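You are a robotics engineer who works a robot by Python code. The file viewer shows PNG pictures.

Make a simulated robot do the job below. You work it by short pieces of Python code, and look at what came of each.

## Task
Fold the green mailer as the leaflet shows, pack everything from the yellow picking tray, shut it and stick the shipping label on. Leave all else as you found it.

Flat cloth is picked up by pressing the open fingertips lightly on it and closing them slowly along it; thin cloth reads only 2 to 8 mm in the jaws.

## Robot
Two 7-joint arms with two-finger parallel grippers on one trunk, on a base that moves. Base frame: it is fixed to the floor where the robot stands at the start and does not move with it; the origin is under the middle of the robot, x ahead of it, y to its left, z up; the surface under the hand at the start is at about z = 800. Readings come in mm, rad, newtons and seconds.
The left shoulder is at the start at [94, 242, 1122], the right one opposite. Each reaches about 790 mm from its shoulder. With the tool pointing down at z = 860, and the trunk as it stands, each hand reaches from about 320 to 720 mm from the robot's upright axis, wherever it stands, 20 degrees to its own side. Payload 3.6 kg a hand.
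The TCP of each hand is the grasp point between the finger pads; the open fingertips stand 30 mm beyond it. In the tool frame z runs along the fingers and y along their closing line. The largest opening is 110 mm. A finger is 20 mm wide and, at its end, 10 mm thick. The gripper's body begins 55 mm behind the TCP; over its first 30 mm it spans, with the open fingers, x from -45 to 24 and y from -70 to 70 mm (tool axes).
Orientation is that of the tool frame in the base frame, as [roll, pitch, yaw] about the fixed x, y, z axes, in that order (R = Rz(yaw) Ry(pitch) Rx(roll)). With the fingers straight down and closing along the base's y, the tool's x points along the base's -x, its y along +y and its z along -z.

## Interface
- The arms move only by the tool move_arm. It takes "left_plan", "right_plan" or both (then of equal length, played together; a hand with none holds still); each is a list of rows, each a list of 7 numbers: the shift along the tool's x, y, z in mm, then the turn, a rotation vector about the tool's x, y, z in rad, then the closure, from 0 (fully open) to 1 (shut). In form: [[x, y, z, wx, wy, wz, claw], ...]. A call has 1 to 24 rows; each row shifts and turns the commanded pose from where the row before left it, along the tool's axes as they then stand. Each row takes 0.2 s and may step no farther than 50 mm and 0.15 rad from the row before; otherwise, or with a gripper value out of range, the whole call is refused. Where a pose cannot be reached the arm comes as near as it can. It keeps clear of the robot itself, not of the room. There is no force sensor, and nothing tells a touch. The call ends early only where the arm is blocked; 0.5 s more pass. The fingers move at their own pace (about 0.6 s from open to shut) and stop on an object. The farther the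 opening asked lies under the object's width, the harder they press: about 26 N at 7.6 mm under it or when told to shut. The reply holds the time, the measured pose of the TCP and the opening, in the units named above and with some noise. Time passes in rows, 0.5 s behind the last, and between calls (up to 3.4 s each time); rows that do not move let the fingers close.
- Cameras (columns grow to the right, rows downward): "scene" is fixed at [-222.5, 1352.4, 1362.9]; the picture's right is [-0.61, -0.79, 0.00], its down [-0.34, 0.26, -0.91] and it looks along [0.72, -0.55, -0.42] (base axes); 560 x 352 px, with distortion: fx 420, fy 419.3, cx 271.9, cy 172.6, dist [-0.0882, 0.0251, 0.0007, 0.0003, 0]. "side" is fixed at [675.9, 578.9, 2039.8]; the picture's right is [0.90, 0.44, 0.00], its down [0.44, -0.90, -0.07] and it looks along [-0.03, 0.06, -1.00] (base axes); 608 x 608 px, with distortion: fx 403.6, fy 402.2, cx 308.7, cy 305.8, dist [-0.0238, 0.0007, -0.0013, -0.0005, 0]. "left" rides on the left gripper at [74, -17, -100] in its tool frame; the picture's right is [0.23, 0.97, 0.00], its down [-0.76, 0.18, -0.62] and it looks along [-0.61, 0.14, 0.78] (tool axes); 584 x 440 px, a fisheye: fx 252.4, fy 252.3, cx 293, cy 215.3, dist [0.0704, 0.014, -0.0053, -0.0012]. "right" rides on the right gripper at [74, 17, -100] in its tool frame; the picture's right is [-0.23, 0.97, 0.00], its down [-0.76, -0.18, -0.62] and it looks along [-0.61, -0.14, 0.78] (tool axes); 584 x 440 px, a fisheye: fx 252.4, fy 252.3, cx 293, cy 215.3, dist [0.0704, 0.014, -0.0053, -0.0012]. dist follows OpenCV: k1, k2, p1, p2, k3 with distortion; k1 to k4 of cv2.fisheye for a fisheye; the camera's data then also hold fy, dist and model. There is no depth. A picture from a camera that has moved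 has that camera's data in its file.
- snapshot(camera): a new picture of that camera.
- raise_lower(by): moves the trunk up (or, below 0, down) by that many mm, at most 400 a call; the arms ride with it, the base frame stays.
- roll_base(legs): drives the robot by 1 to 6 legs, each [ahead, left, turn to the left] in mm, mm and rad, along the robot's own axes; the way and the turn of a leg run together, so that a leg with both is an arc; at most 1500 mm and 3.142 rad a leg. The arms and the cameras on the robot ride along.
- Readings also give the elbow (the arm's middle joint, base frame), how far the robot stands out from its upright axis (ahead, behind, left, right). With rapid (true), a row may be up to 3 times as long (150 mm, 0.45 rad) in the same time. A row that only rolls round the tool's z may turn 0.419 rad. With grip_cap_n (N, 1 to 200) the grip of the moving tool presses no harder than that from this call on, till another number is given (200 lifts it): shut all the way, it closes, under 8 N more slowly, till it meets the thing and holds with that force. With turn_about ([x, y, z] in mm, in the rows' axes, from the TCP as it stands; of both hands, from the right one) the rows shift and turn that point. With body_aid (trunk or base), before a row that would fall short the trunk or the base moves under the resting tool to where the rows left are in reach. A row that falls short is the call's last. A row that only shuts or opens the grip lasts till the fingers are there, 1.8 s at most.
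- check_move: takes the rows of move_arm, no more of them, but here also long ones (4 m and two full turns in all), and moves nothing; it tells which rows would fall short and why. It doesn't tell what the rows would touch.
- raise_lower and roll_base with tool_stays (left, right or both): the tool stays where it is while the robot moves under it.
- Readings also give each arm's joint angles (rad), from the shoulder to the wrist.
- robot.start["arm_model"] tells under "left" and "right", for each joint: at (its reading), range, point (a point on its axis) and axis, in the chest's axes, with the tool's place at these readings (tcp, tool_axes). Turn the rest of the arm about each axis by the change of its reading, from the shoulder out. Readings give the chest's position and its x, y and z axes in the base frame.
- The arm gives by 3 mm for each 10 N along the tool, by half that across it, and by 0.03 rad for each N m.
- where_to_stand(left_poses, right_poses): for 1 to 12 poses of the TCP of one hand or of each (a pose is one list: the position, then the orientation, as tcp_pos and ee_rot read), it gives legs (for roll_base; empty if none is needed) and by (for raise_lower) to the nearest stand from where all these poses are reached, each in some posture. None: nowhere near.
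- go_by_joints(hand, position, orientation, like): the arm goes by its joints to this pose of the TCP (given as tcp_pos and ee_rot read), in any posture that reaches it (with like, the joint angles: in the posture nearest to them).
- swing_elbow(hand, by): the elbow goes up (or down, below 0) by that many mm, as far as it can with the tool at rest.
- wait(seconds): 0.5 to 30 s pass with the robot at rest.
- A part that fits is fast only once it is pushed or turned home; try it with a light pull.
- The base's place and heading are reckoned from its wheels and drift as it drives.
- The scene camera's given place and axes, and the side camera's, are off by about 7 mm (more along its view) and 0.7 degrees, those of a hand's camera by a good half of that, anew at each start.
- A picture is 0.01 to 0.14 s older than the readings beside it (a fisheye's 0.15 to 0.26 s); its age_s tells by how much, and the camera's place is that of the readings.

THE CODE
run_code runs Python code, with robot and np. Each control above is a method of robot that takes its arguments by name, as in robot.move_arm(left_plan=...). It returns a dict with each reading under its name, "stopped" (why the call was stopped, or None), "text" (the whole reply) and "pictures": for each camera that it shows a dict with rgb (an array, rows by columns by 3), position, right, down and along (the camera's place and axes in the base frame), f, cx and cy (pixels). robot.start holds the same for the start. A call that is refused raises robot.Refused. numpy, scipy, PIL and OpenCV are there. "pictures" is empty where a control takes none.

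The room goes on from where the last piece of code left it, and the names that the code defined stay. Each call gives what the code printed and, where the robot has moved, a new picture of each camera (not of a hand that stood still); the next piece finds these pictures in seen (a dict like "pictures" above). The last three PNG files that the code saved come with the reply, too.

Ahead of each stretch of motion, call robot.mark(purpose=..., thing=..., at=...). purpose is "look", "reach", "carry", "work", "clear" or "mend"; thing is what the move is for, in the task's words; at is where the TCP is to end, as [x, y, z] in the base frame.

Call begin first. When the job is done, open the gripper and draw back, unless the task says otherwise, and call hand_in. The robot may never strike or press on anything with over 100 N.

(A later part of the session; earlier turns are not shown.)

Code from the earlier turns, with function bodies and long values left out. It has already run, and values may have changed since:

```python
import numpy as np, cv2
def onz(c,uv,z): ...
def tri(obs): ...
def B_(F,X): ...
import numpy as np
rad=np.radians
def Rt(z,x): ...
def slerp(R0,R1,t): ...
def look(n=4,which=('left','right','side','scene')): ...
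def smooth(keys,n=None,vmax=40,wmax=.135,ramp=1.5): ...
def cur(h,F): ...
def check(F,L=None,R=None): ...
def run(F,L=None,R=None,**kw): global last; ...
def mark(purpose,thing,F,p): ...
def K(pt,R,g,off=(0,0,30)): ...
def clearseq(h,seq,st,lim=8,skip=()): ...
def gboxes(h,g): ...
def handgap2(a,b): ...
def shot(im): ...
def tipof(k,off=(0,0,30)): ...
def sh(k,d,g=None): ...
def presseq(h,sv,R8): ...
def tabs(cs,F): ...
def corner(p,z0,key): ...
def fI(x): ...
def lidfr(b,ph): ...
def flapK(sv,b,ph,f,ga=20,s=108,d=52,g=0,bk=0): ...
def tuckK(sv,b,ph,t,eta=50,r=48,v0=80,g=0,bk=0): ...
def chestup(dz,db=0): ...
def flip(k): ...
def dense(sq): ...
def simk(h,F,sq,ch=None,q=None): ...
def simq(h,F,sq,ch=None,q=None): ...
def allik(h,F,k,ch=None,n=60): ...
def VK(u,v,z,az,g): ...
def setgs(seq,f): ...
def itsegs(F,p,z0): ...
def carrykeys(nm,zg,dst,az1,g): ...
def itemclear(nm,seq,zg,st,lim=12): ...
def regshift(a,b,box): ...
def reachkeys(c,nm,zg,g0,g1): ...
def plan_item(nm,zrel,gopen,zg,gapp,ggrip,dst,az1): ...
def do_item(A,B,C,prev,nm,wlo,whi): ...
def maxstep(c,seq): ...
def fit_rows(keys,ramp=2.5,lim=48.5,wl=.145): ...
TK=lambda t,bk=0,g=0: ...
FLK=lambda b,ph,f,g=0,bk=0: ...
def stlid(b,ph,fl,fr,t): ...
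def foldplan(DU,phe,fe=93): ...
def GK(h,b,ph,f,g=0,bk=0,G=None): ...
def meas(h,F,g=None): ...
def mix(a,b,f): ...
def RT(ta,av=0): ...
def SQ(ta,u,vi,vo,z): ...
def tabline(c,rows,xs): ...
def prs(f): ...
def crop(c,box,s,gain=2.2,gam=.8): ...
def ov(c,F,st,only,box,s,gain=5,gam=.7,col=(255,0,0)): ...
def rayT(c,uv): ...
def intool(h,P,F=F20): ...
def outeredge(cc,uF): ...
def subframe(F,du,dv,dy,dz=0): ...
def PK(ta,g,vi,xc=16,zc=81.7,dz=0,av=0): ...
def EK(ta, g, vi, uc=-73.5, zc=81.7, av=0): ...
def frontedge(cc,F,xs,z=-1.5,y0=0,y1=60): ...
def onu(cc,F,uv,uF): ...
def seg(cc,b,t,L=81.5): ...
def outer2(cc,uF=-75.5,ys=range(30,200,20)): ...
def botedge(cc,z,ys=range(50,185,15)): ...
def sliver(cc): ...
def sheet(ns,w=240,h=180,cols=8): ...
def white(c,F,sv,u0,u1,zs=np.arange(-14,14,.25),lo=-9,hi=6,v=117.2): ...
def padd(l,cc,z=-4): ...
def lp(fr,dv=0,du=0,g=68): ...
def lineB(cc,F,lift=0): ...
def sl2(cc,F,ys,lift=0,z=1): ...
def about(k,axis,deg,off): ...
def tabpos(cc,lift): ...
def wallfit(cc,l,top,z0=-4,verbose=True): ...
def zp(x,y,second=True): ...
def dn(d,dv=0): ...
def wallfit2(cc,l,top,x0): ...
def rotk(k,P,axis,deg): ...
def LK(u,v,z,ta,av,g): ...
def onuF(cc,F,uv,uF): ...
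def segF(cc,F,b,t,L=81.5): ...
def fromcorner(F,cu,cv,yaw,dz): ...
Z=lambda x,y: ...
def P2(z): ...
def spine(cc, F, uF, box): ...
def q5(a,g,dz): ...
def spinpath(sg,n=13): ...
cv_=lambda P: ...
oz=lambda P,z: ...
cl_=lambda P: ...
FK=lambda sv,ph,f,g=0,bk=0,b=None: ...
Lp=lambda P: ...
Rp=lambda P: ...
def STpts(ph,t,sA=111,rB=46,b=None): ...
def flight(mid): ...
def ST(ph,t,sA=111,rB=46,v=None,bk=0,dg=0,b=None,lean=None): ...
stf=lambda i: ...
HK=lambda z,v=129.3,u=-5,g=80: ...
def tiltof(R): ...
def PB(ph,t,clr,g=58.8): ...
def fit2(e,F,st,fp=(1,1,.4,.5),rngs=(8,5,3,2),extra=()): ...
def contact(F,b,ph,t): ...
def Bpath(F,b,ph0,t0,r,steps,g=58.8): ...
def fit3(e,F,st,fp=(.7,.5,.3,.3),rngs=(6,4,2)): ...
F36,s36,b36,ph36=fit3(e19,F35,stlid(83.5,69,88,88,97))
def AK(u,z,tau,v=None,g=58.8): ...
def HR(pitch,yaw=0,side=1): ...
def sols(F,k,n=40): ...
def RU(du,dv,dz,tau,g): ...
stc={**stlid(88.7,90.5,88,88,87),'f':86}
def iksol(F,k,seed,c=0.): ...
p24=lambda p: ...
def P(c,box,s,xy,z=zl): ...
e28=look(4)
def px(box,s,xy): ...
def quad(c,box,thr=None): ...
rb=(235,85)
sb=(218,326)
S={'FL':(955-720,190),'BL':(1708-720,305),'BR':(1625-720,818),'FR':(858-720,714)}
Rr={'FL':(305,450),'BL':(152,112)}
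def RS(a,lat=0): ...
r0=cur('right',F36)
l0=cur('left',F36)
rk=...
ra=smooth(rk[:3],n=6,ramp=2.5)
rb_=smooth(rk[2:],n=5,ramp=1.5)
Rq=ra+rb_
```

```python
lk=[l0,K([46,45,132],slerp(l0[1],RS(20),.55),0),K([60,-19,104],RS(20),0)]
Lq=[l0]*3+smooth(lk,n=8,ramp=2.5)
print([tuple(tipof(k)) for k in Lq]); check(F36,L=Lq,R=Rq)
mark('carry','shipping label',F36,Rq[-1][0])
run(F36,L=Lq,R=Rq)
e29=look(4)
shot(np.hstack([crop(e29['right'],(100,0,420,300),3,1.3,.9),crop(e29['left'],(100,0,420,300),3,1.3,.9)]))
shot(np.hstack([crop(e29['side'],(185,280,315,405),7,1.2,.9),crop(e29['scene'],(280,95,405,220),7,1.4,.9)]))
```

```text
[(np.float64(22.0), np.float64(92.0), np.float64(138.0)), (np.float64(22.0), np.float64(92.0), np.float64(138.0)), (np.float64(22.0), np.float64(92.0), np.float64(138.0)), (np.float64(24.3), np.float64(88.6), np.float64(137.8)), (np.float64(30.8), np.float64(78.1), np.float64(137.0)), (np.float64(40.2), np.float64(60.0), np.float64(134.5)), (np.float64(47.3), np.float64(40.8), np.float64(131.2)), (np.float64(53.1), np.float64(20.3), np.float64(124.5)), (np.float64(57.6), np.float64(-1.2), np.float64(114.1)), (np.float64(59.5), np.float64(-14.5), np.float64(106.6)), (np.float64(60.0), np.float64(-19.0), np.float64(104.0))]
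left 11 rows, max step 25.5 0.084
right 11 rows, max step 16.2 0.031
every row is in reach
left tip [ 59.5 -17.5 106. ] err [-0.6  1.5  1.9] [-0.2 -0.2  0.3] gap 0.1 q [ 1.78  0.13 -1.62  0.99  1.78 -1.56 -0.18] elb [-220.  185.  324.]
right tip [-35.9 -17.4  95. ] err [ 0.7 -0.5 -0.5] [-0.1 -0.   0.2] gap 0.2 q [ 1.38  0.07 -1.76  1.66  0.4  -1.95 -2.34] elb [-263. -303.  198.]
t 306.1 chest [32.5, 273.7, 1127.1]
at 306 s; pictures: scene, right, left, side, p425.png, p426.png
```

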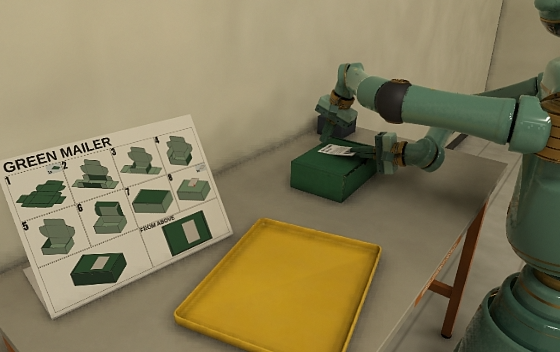

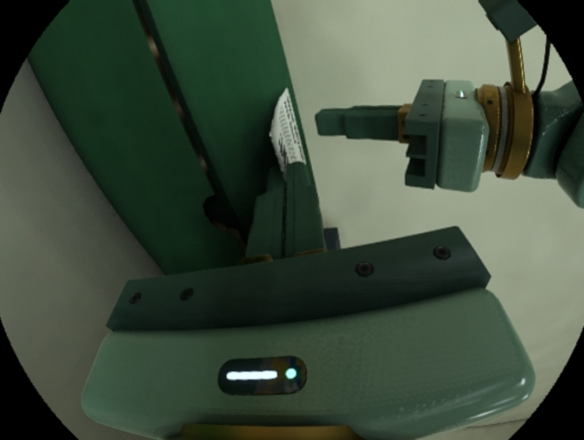

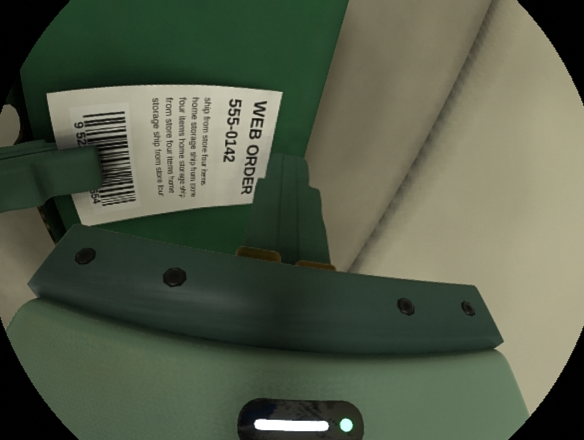

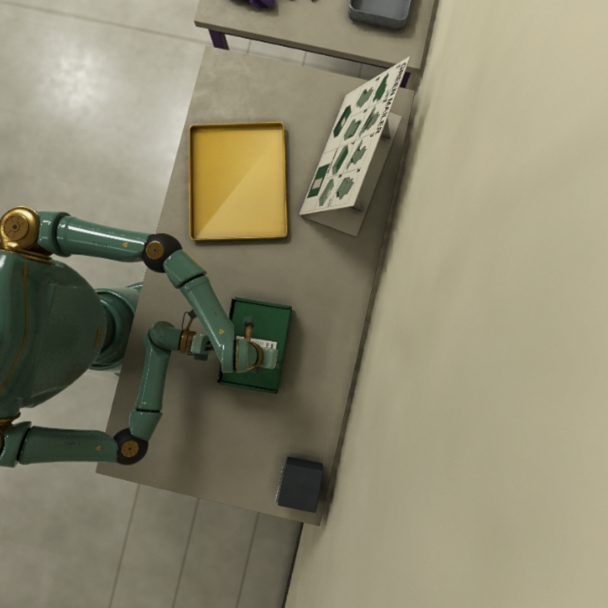

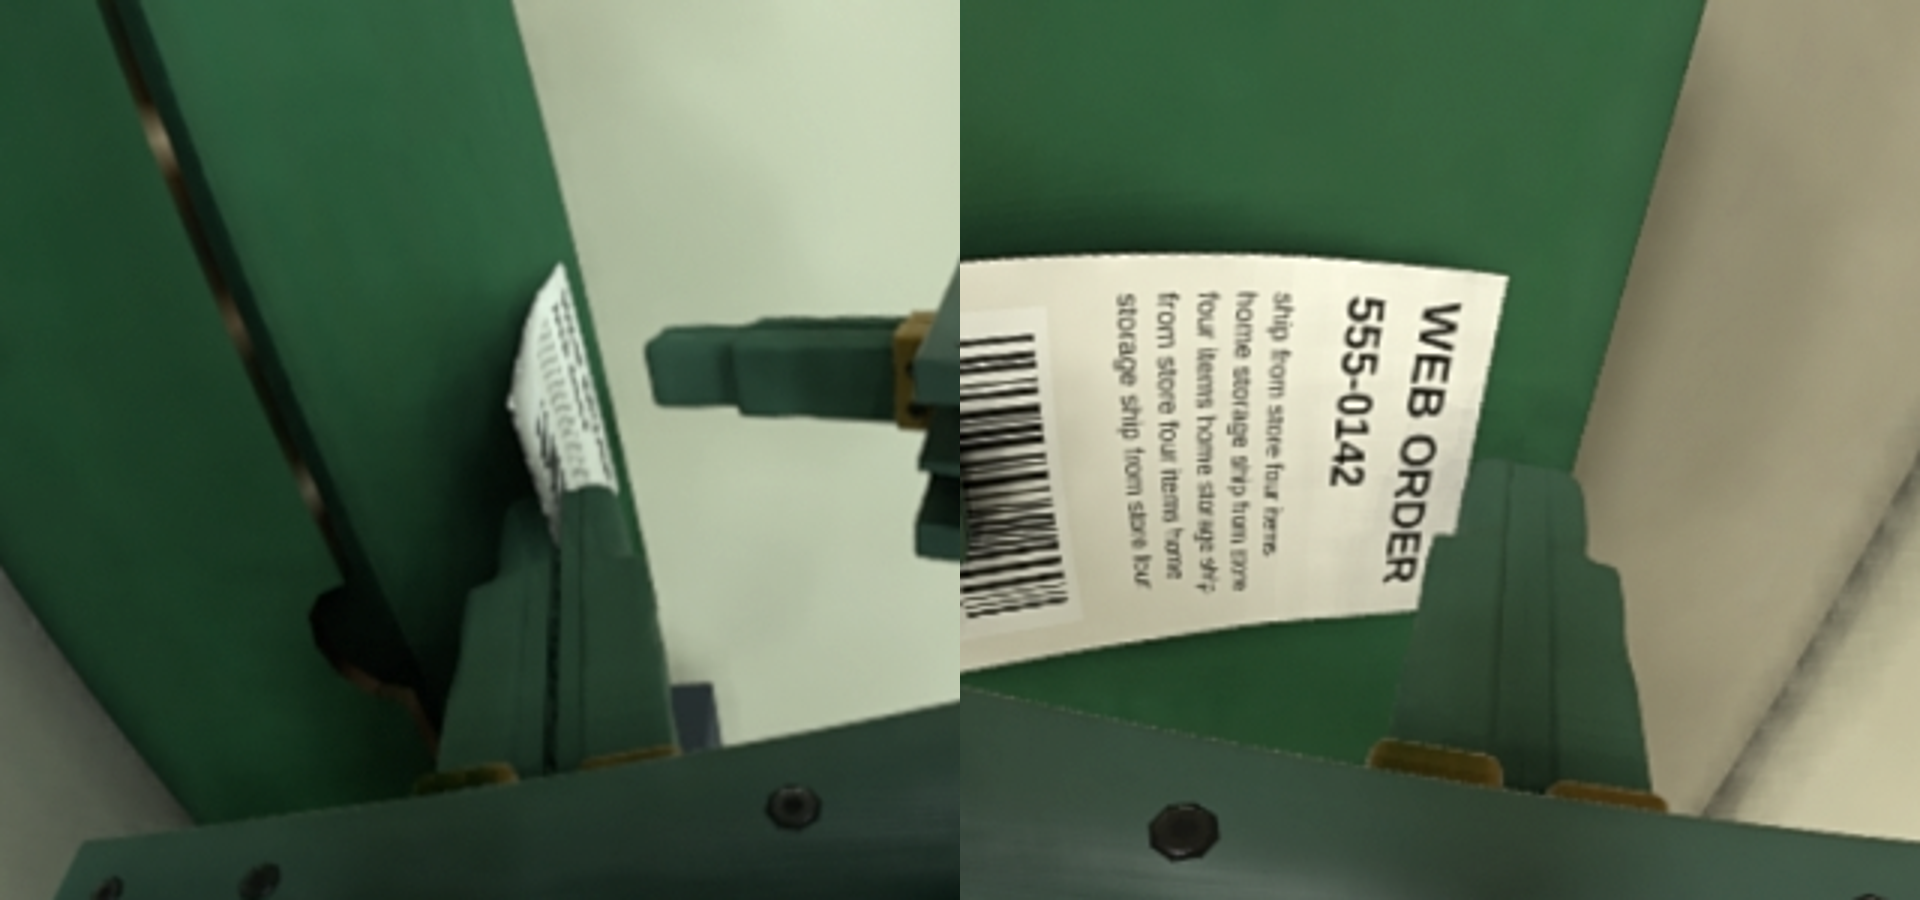

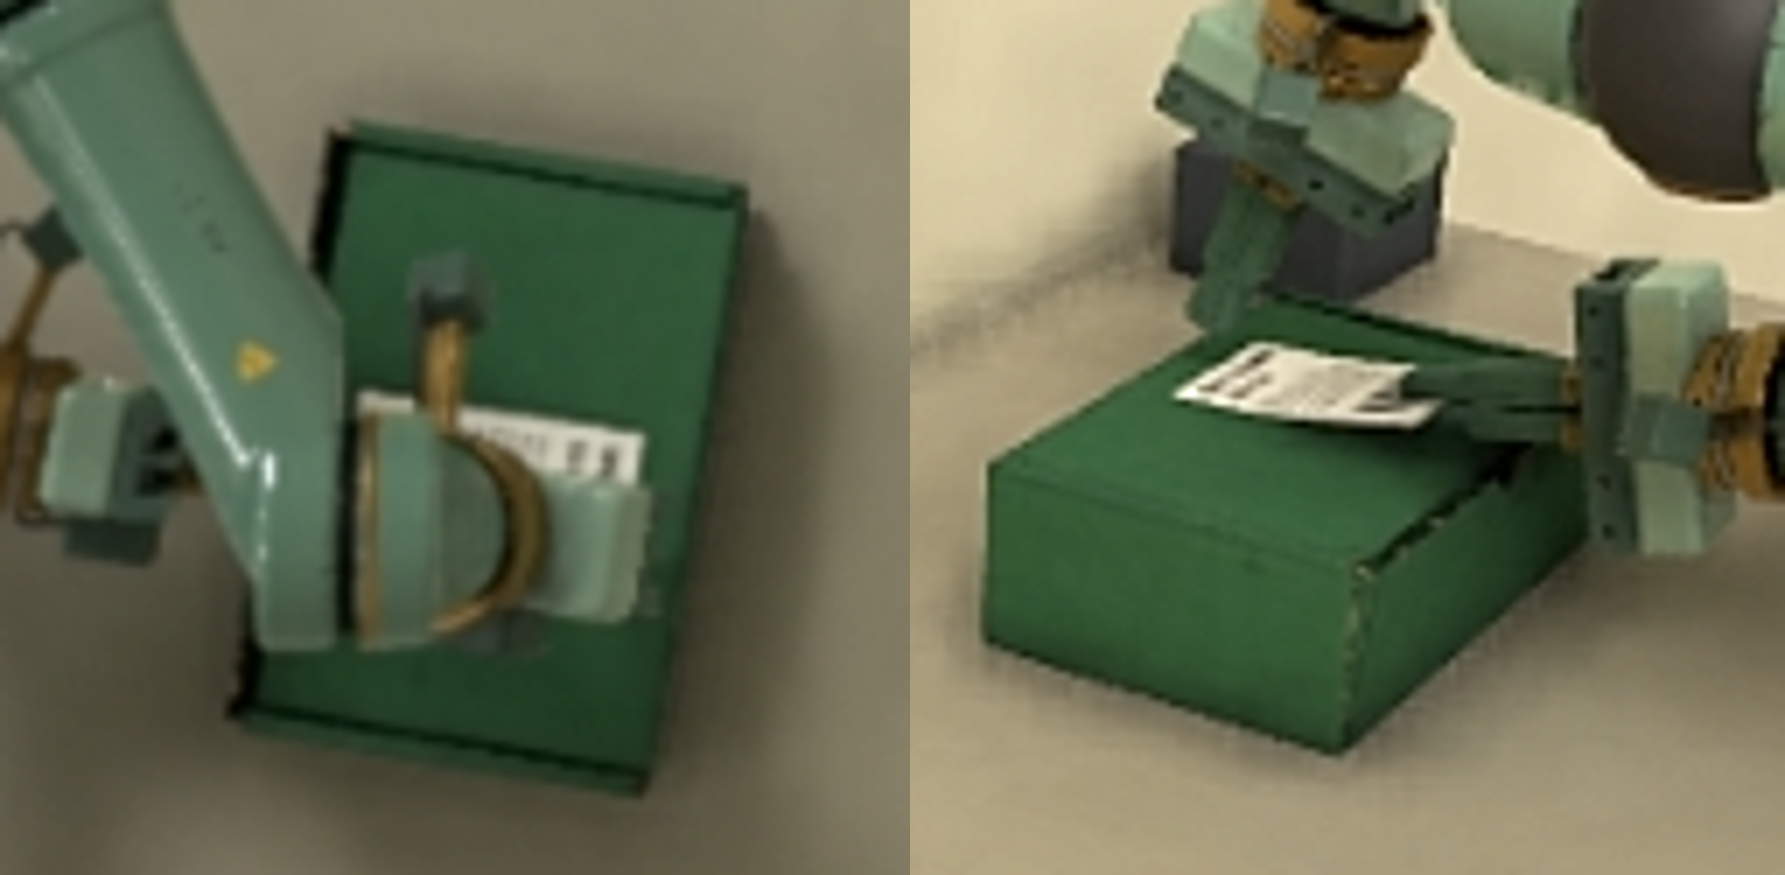

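```python
obs=[(e29['left'],px((100,0),3,(1508-960,275))),(e29['right'],px((100,0),3,(561,261))),(e29['side'],px((185,280),7,(646,434))),(e29['scene'],px((280,95),7,(1170-910,396)))]
X,e=tri(obs); print('far-left corner',B_(F36,X).round(1),np.round(e,1))
X,e=tri(obs[:2]); print('hand cams only',B_(F36,X).round(1),np.round(e,1))
print('left cam on z81',P(e29['left'],(100,0),3,[(548,275),(512,455),(457,608),(380,615),(400,261),(746,5),(616,470)],F36['o'][2]+81))
print('left cam front corners',P(e29['left'],(0,0),1,[(47,93),(83,226)],F36['o'][2]+98.5))
print('side',P(e29['side'],(185,280),7,[(646,434)],F36['o'][2]+81),P(e29['side'],(185,280),7,[(360,391)],F36['o'][2]+98.5))
```

```text
far-left corner [58.3 19.6 81.4] [1.  1.3 1.3 0.9]
hand cams only [56.6 19.5 83. ] [0.1 0.1]
left cam on z81 [[ 57.4  19.2  81. ]
 [ 58.  -18.2  81. ]
 [ 52.1 -57.7  81. ]
 [ 34.3 -59.   81. ]
 [ 30.3  18.4  81. ]
 [ 81.2  75.   81. ]
 [ 82.4 -20.4  81. ]]
left cam front corners [[-54.5  18.7  98.5]
 [-54.4 -56.2  98.5]]
side [[59.4 20.2 81. ]] [[-55.8  19.   98.5]]
at 306 s; pictures: none, as the robot has not moved
```

```python
l0=cur('left',F36)
lp=K([61.5,-20.3,79.3],RS(20),0)
Lq=[mix(l0,lp,f) for f in (.25,.6,.82,.93,1)]
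print([tuple(tipof(k)) for k in Lq])
mark('work','shipping label',F36,lp[0])
run(F36,L=Lq)
e30=look(3,('left','right'))
shot(np.hstack([crop(e30['right'],(100,0,420,300),3,1.3,.9),crop(e30['left'],(100,0,420,300),3,1.3,.9)]))
```

```text
[(np.float64(60.4), np.float64(-19.3), np.float64(97.8)), (np.float64(60.9), np.float64(-19.8), np.float64(89.2)), (np.float64(61.2), np.float64(-20.1), np.float64(83.7)), (np.float64(61.4), np.float64(-20.2), np.float64(81.0)), (np.float64(61.5), np.float64(-20.3), np.float64(79.3))]
left tip [ 61.7 -19.2  85.7] err [0.  1.  6.3] [ 0.  -0.4  0.1] gap 0.1 q [ 1.77  0.12 -1.66  0.97  1.76 -1.5  -0.19] elb [-222.  185.  315.]
right tip [-35.8 -17.9  96. ] err [ 0.8 -0.9  0.3] [ 0.  -0.3  0.1] gap 0.2 q [ 1.39  0.07 -1.77  1.66  0.42 -1.95 -2.32] elb [-261. -301.  203.]
t 307.1 chest [31.9, 273.8, 1127.0]
at 307 s; pictures: scene, left, side, p427.png
```

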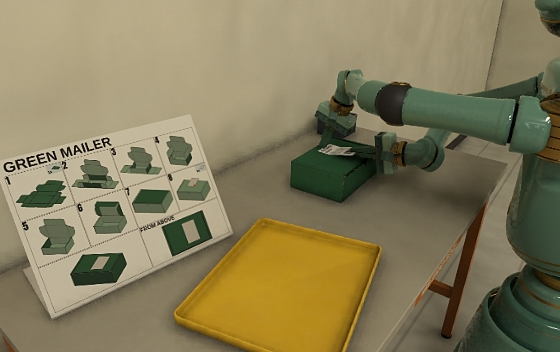

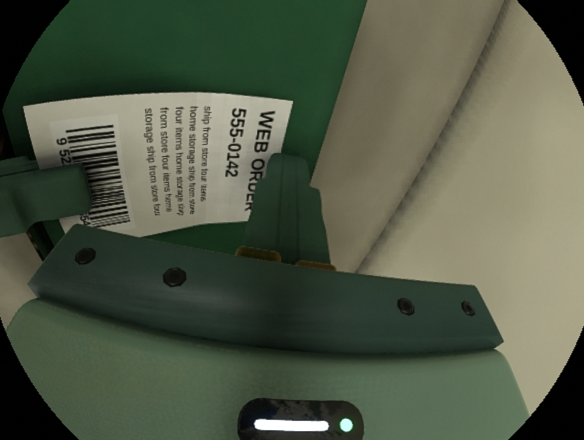

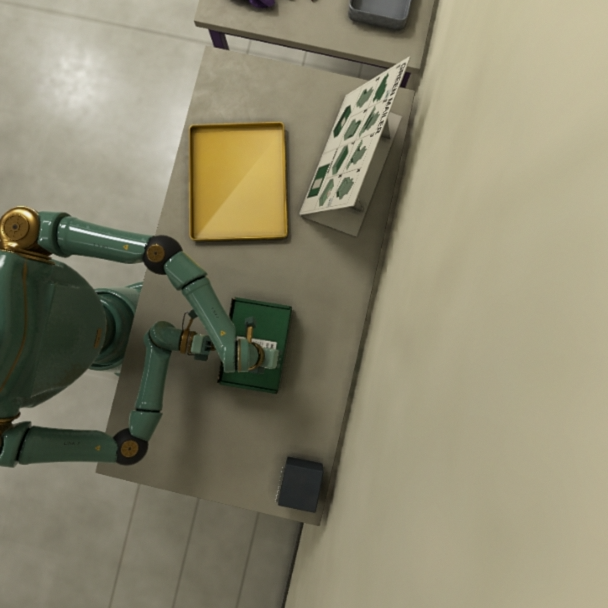

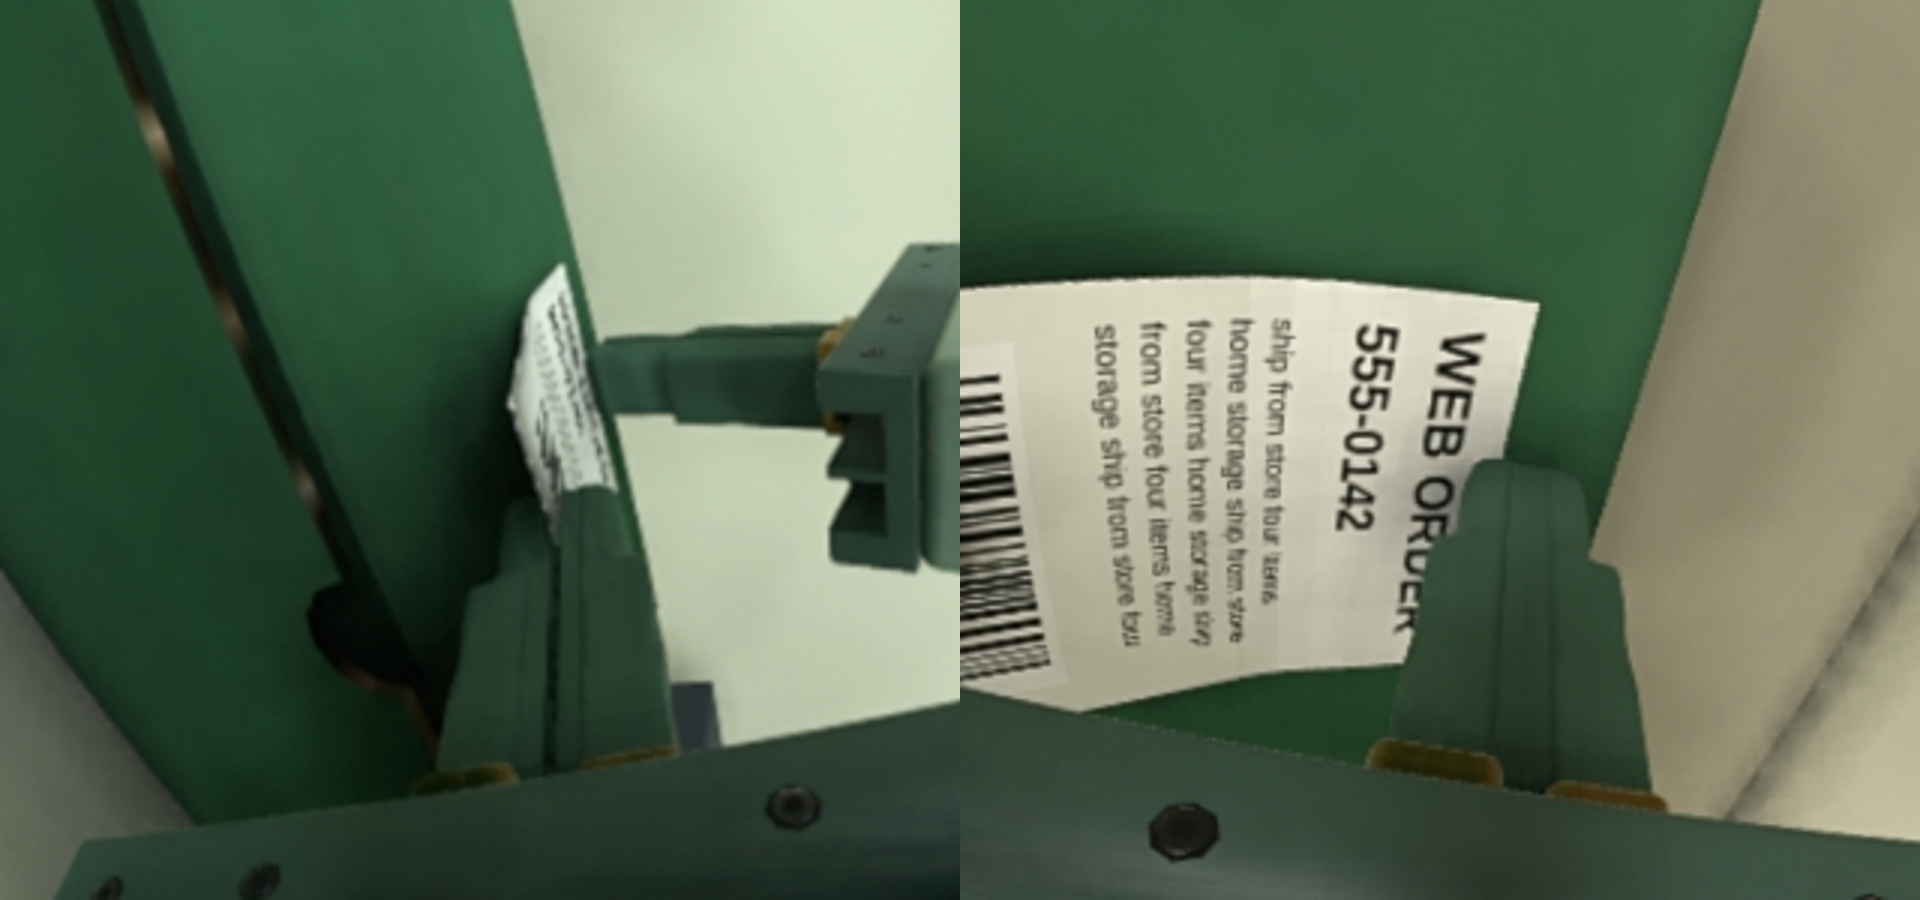

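```python
r0=cur('right',F36)
o1=K([-36.8,-17,97],HR(11),7)
keys=[o1,K([-60,-17,101],HR(11),7),K([-94,-17.5,102],HR(10),7),K([-107,-18,86],HR(9),7),K([-103,-19,60],HR(8),7),K([-91.5,-19,52],HR(8),7)]
sq=[o1,o1]+smooth(keys,n=11,ramp=2.5)
print([tuple(float(x) for x in tipof(k)) for k in sq]); clearseq('right',[r0]+dense([r0]+sq),stc,4); print(simq('right',F36,[r0]+sq)[0]); check(F36,R=sq)
```

```text
[(-36.8, -17.0, 97.0), (-36.8, -17.0, 97.0), (-39.5, -17.0, 97.7), (-47.7, -17.0, 99.5), (-61.5, -17.0, 101.1), (-76.2, -17.1, 101.6), (-90.1, -17.4, 101.9), (-101.4, -17.7, 97.6), (-107.0, -18.1, 84.3), (-105.5, -18.7, 69.9), (-101.7, -19.0, 58.0), (-94.4, -19.0, 53.3), (-91.5, -19.0, 52.0)]
right 1 ['lid:tip-:4']
right 44 ['table:body:2']
right 45 ['table:body:1']
right 46 ['table:body:-0']
right 47 ['table:body:-2']
right 48 ['table:body:-3']
right 49 ['table:body:-3']
right 50 ['table:body:-3']
right 51 ['f:tip+:3', 'table:body:-4']
right 52 ['f:tip+:3', 'table:body:-4']
1:q2 0.46 | 2:q2 0.46 | 3:q2 0.46 | 4:q2 0.46 | 5:q2 0.46 | 6:q2 0.47 | 7:q2 0.47 | 8:q2 0.47 | 9:q2 0.47 | 10:q2 0.47 | 11:q2 0.47 | 12:q2 0.47 | 13:q2 0.47
right 13 rows, max step 14.8 0.011
every row is in reach
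at 307 s; pictures: scene, side
```

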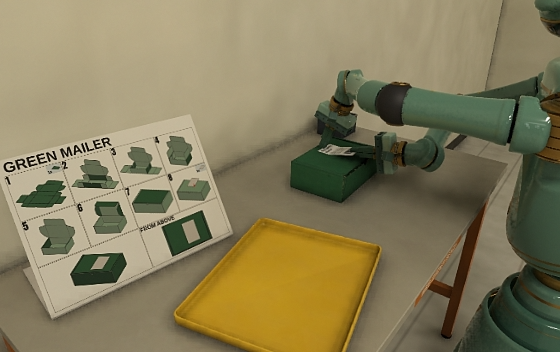

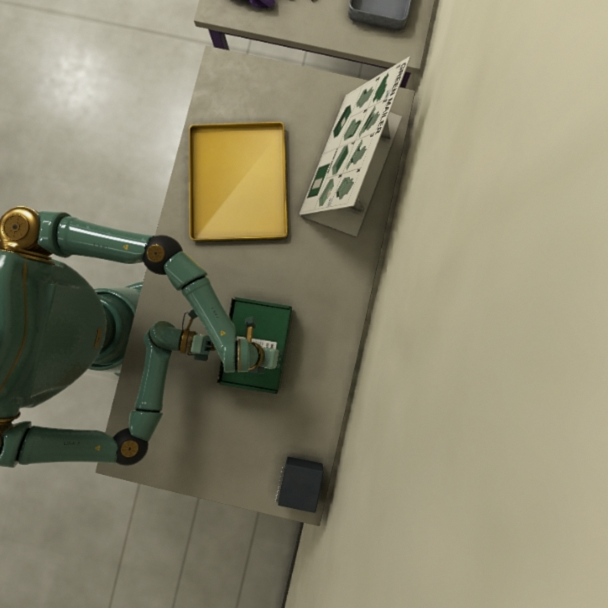

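```python
keys=[o1,K([-60,-17,101],HR(11),7),K([-94,-18,102],HR(11),7),K([-106,-20,87],HR(11),7),K([-103,-22,65],HR(11),7),K([-92,-23,58],HR(11),7)]
sq=[o1,o1]+smooth(keys,n=11,ramp=2.5)
clearseq('right',[r0]+dense([r0]+sq),stc,4)
for a in (20,12,6,0): print(a,handgap2(K([-45,-19,80],RS(a),0),sq[-1]))
mark('clear','shipping label',F36,sq[6][0])
run(F36,R=sq)
e31=look(3)
shot(np.hstack([crop(e31['right'],(100,0,420,300),3,1.5,.9),crop(e31['left'],(0,0,320,300),3,1.3,.9)]))
shot(np.hstack([crop(e31['side'],(185,280,315,405),7,1.2,.9),crop(e31['scene'],(280,95,405,220),7,1.4,.9)]))
```

```text
right 1 ['lid:tip-:4']
right 50 ['f:tip+:3']
right 51 ['f:tip+:3']
right 52 ['f:tip+:2']
20 {'body/body': 17, 'tip+/tip-': 35, 'tip-/tip-': 44}
12 {'body/body': 30, 'tip+/tip-': 35, 'tip-/tip-': 45}
6 {'tip+/tip-': 35, 'body/body': 40, 'tip-/tip-': 45}
0 {'tip+/tip-': 36, 'tip-/tip-': 45, 'body/body': 51}
left tip [ 61.8 -19.4  85.6] err [0.  0.9 6.2] [-0.1 -0.6  0.2] gap 0.1 q [ 1.76  0.12 -1.67  0.97  1.76 -1.5  -0.19] elb [-222.  185.  315.]
right tip [-93.9 -22.7  58.4] err [-2.   0.3  0.2] [ 0.1 -0.4 -0. ] gap 6.3 q [ 1.24  0.09 -1.8   1.76  0.35 -2.12 -2.24] elb [-283. -306.  159.]
t 309.9 chest [32.0, 272.8, 1127.7]
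at 310 s; pictures: scene, right, side, p428.png, p429.png
```

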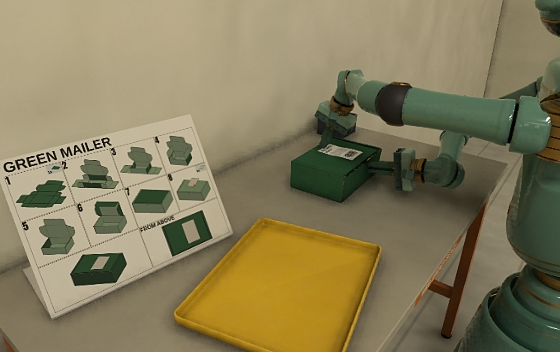

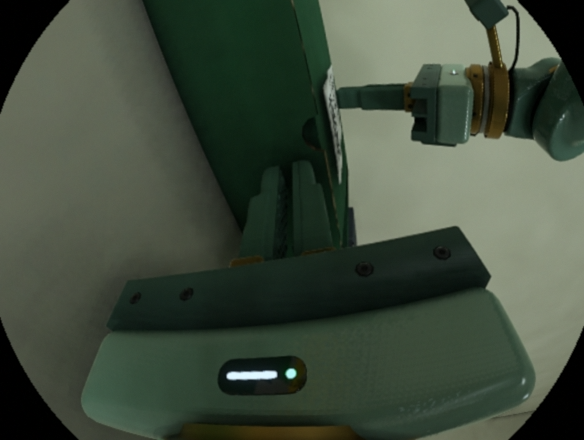

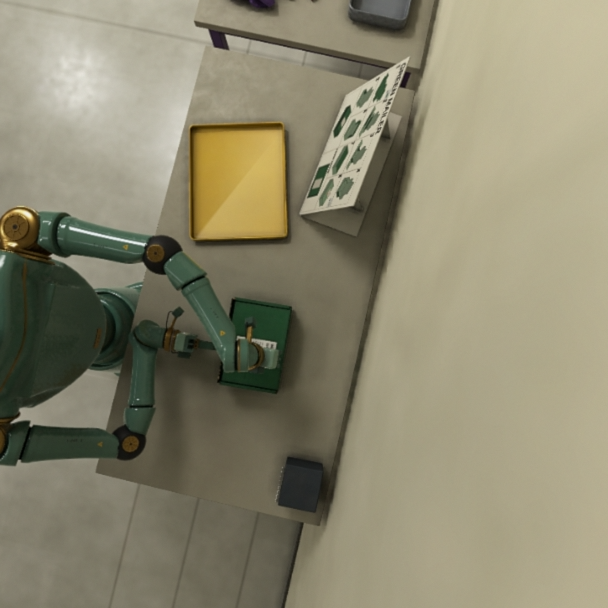

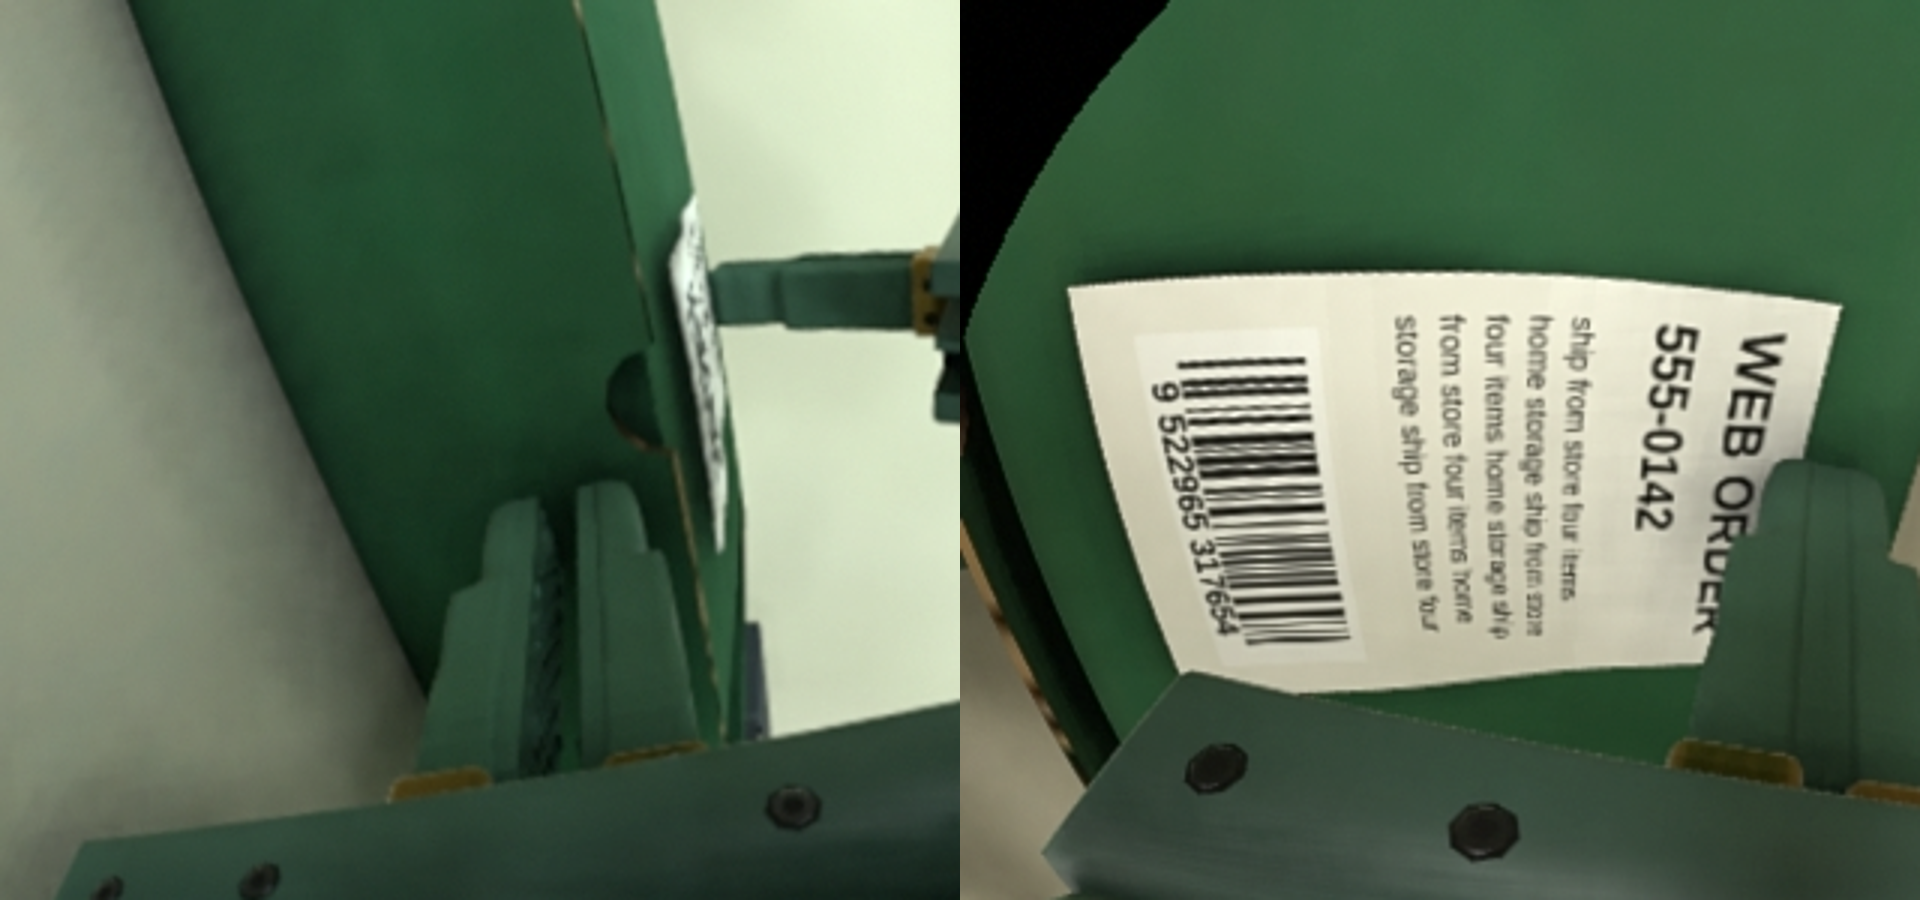

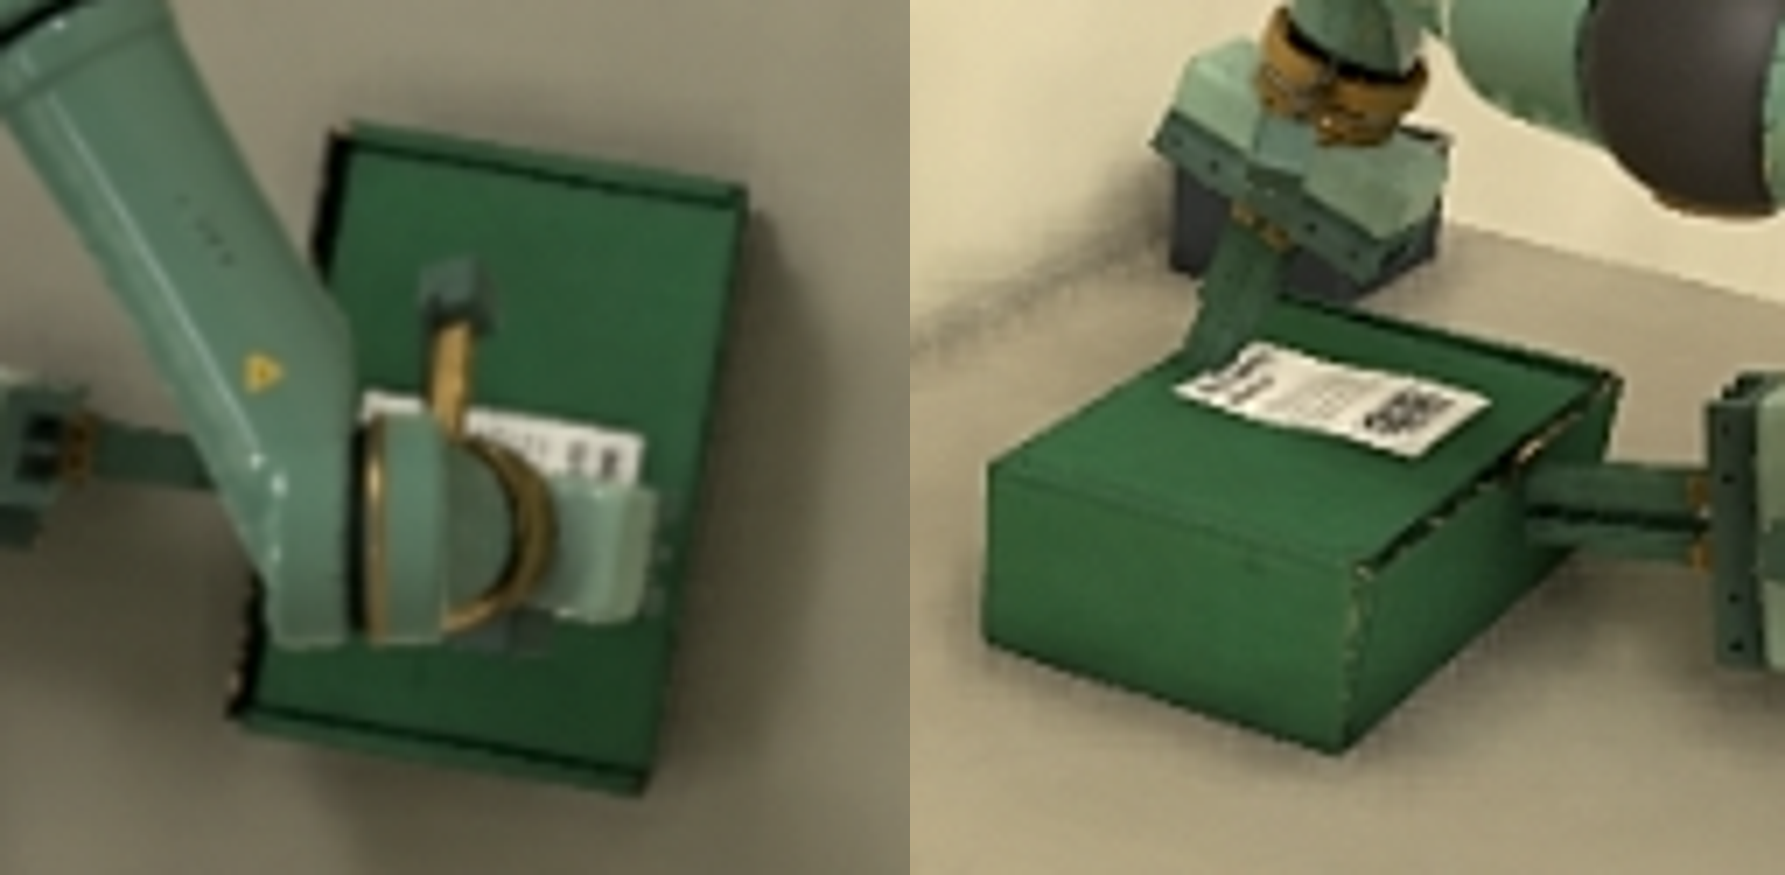

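```python
OE=(0,-10,30)
l0=cur('left',F36); print(tipof(l0,OE),tipof(meas('left',F36),OE))
km=K([0,-20.3,75.6],RS(16),0,OE)
s1=smooth([l0,km],n=8,ramp=1.5)
mark('work','shipping label',F36,K([-57,-20.3,75],RS(12),0,OE)[0])
run(F36,L=s1)
print(tipof(cur('left',F36),OE),tipof(meas('left',F36),OE))
e32=look(3)
shot(np.hstack([crop(e32['right'],(100,0,420,300),3,1.5,.9),crop(e32['left'],(80,0,400,300),3,1.3,.9)]))
shot(np.hstack([crop(e32['side'],(185,280,315,405),7,1.2,.9),crop(e32['scene'],(280,95,405,220),7,1.4,.9)]))
```

```text
[ 52.1 -20.3  75.9] [ 52.4 -19.4  82.1]
left tip [ 11.9 -19.6  85. ] err [1.7 0.7 6.4] [-0.2 -1.2  0.1] gap 0.1 q [ 1.79  0.22 -1.68  1.23  1.82 -1.58 -0.01] elb [-220.  213.  321.]
right tip [-93.6 -23.8  58.3] err [-1.7 -0.8  0.1] [ 0.1 -0.4 -0. ] gap 6.4 q [ 1.24  0.09 -1.8   1.76  0.35 -2.12 -2.24] elb [-286. -307.  158.]
t 311.9 chest [32.3, 274.2, 1124.8]
[ -0.  -20.3  75.6] [  2.4 -19.7  82. ]
at 312 s; pictures: scene, left, side, p430.png, p431.png
```

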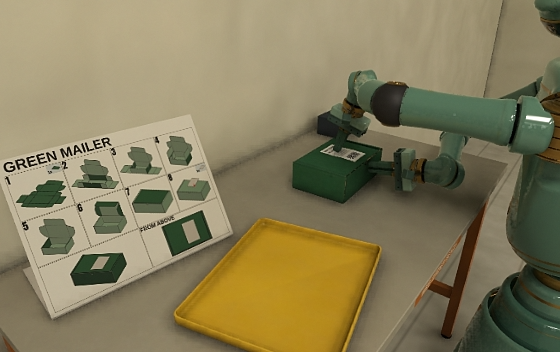

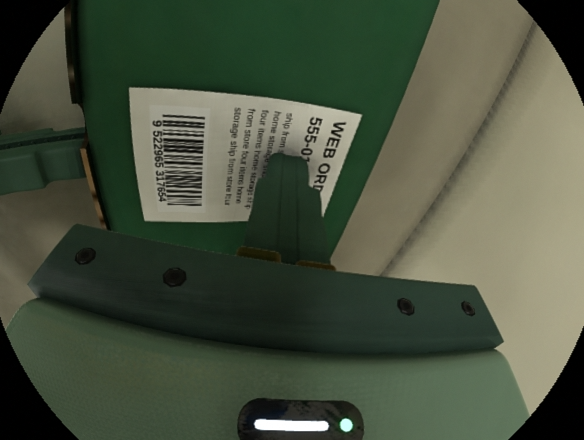

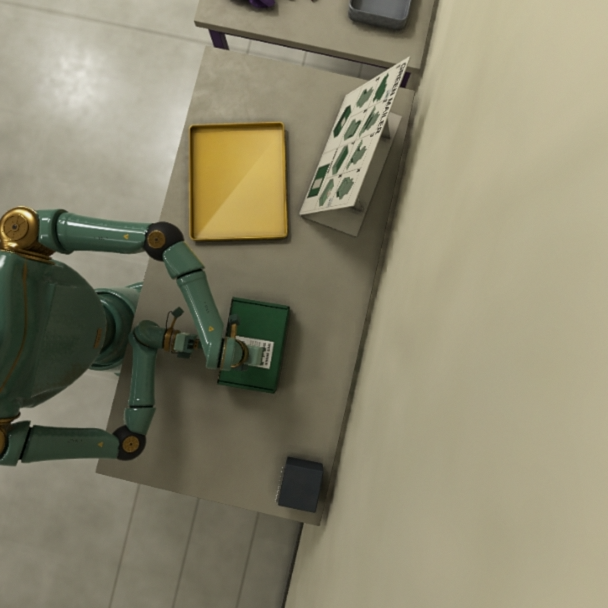

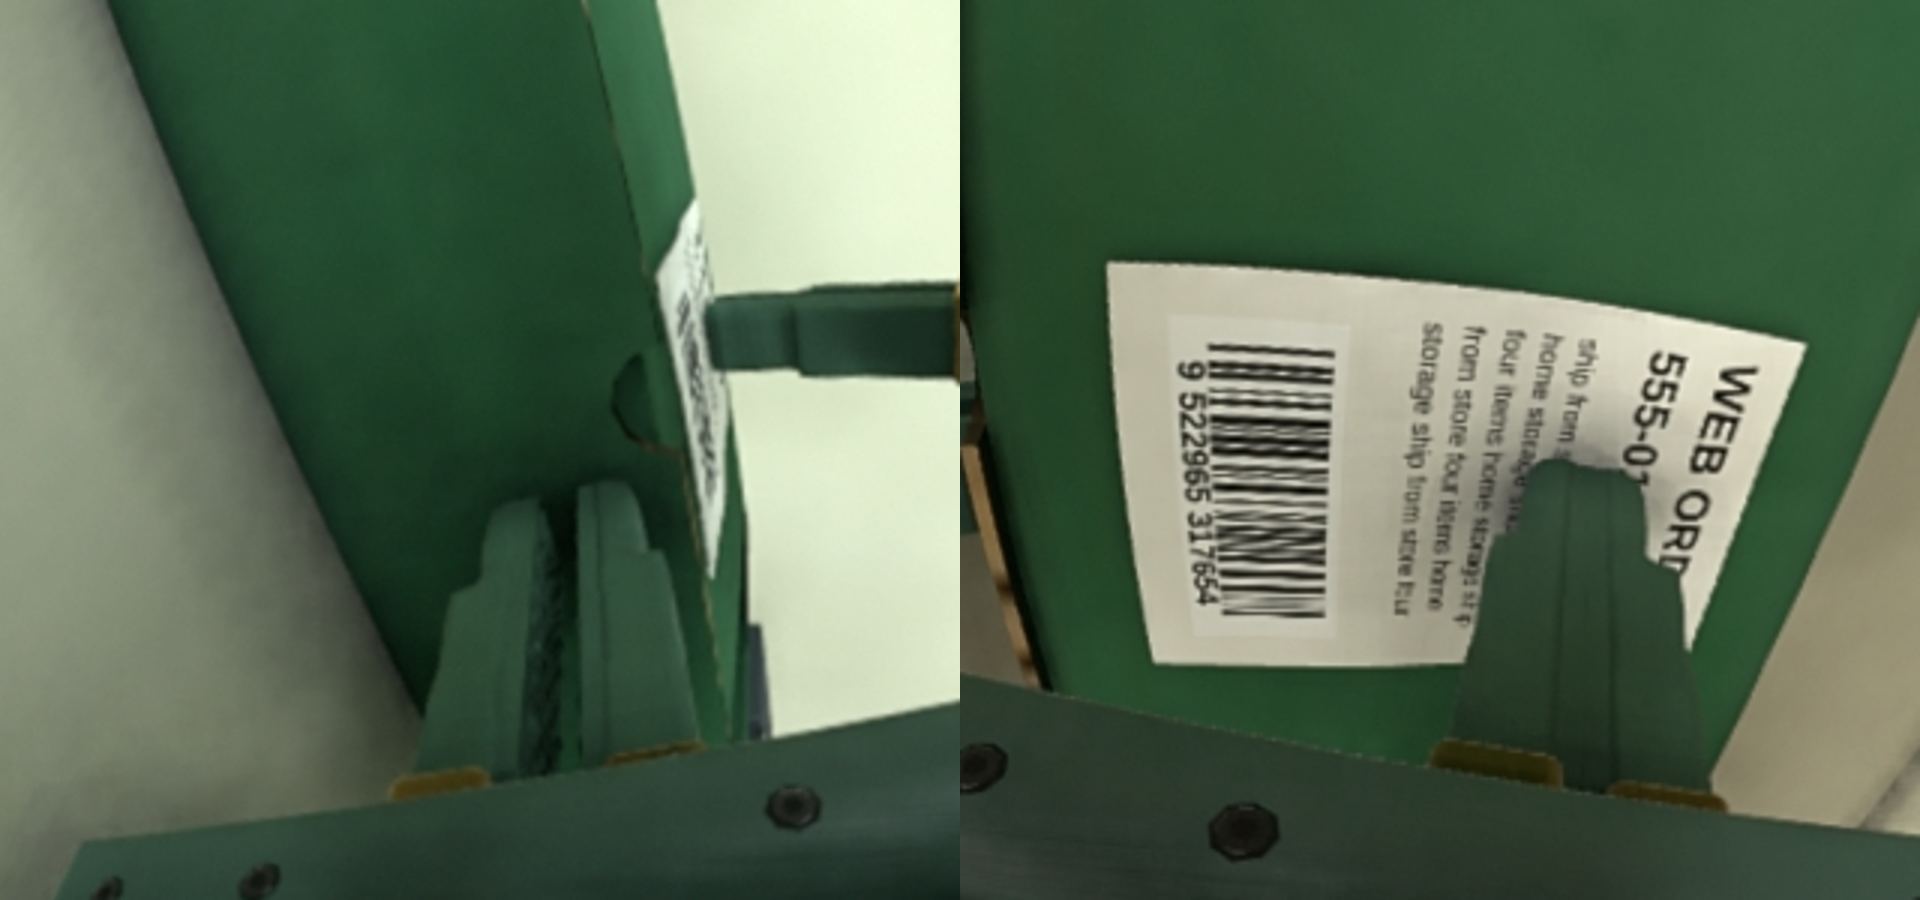

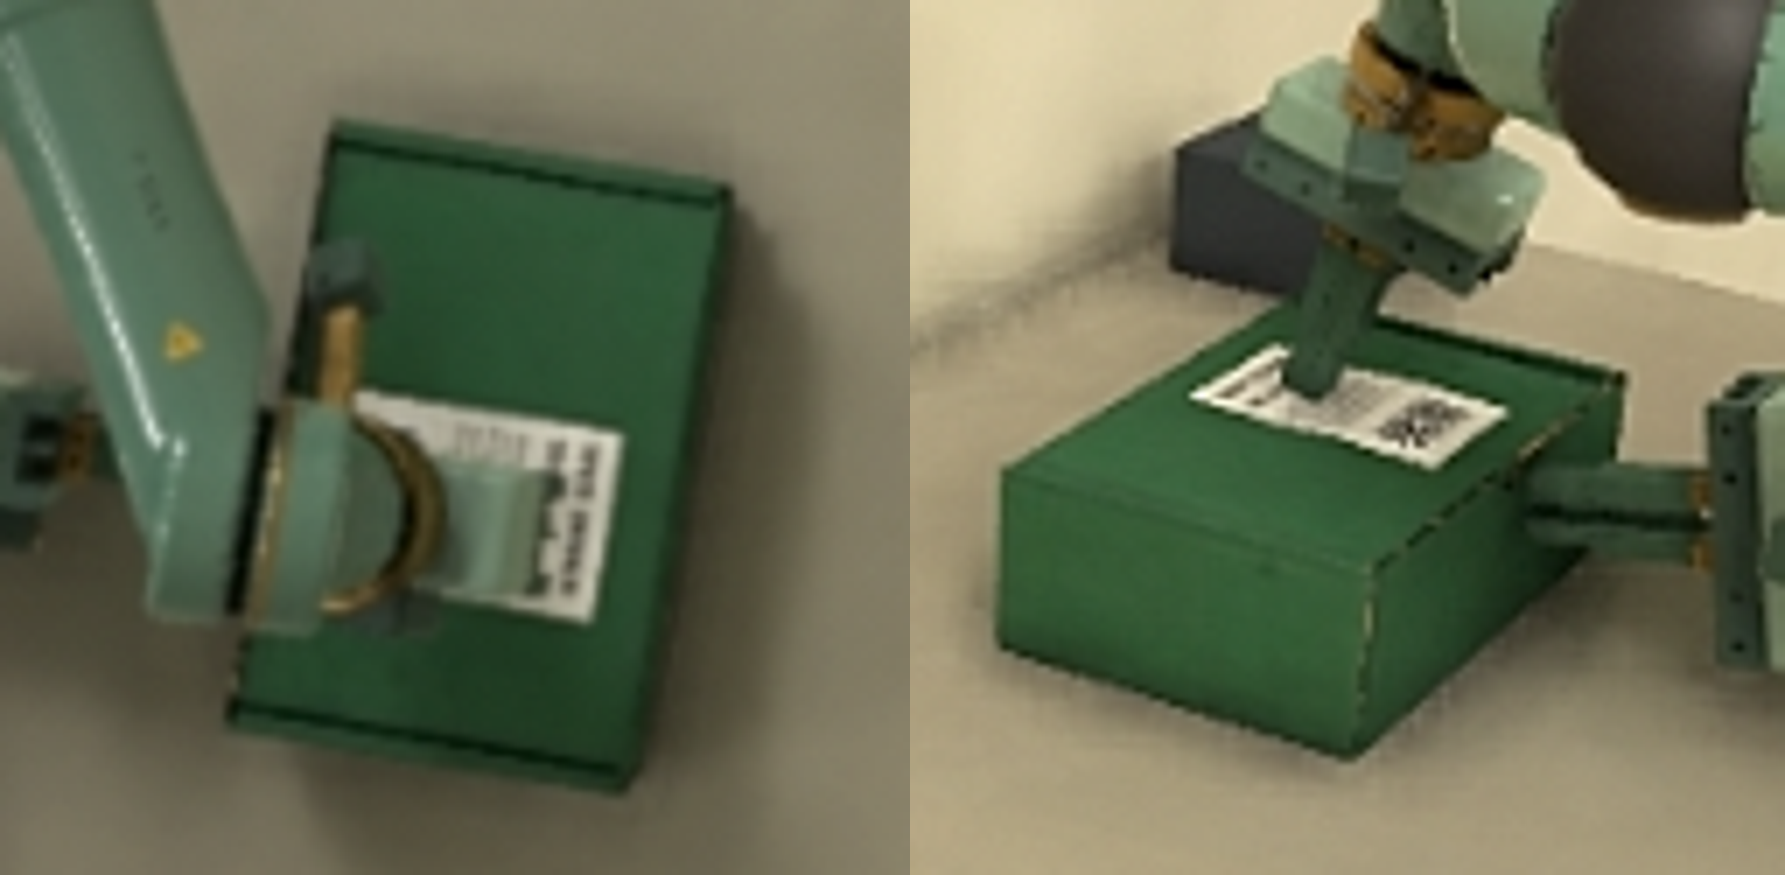

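```python
c=P(e32['left'],(80,0),3,[(147,262),(194,662),(847,344),(20,420)],F36['o'][2]+81.5); print(c)
ue=float(c[:2,0].mean())+2.0; print('end',ue)
l0=cur('left',F36); ke=K([ue,-20.3,75.2],RS(10),0,OE)
print(handgap2(ke,cur('right',F36)))
s2=smooth([l0,ke],n=9,ramp=1.5)
run(F36,L=s2+[s2[-1]])
print(tipof(cur('left',F36),OE),tipof(meas('left',F36),OE))
e33=look(3)
shot(np.hstack([crop(e33['right'],(100,0,420,300),3,1.5,.9),crop(e33['left'],(160,0,480,300),3,1.3,.9)]))
shot(np.hstack([crop(e33['side'],(185,280,315,405),7,1.2,.9),crop(e33['scene'],(280,95,405,220),7,1.4,.9)]))
```

```text
[[-65.4  18.   81.5]
 [-65.2 -56.1  81.5]
 [ 48.4  17.4  81.5]
 [-87.9  -6.2  81.5]]
end -63.30000000000001
{'body/body': 24, 'tip+/tip-': 26, 'tip-/tip-': 36}
left tip [-51.2 -19.2  81.3] err [1.7 1.2 4.2] [-0.3 -1.2  0.3] gap 0.1 q [ 1.82  0.29 -1.7   1.46  1.94 -1.65  0.15] elb [-226.  240.  333.]
right tip [-93.6 -23.8  58.3] err [-1.6 -0.8  0.1] [ 0.1 -0.4 -0. ] gap 6.4 q [ 1.24  0.09 -1.8   1.76  0.35 -2.12 -2.24] elb [-286. -307.  158.]
t 314.1 chest [32.3, 274.2, 1124.8]
[-63.3 -20.3  75.2] [-61.  -19.3  79.4]
at 314 s; pictures: scene, left, side, p432.png, p433.png
```

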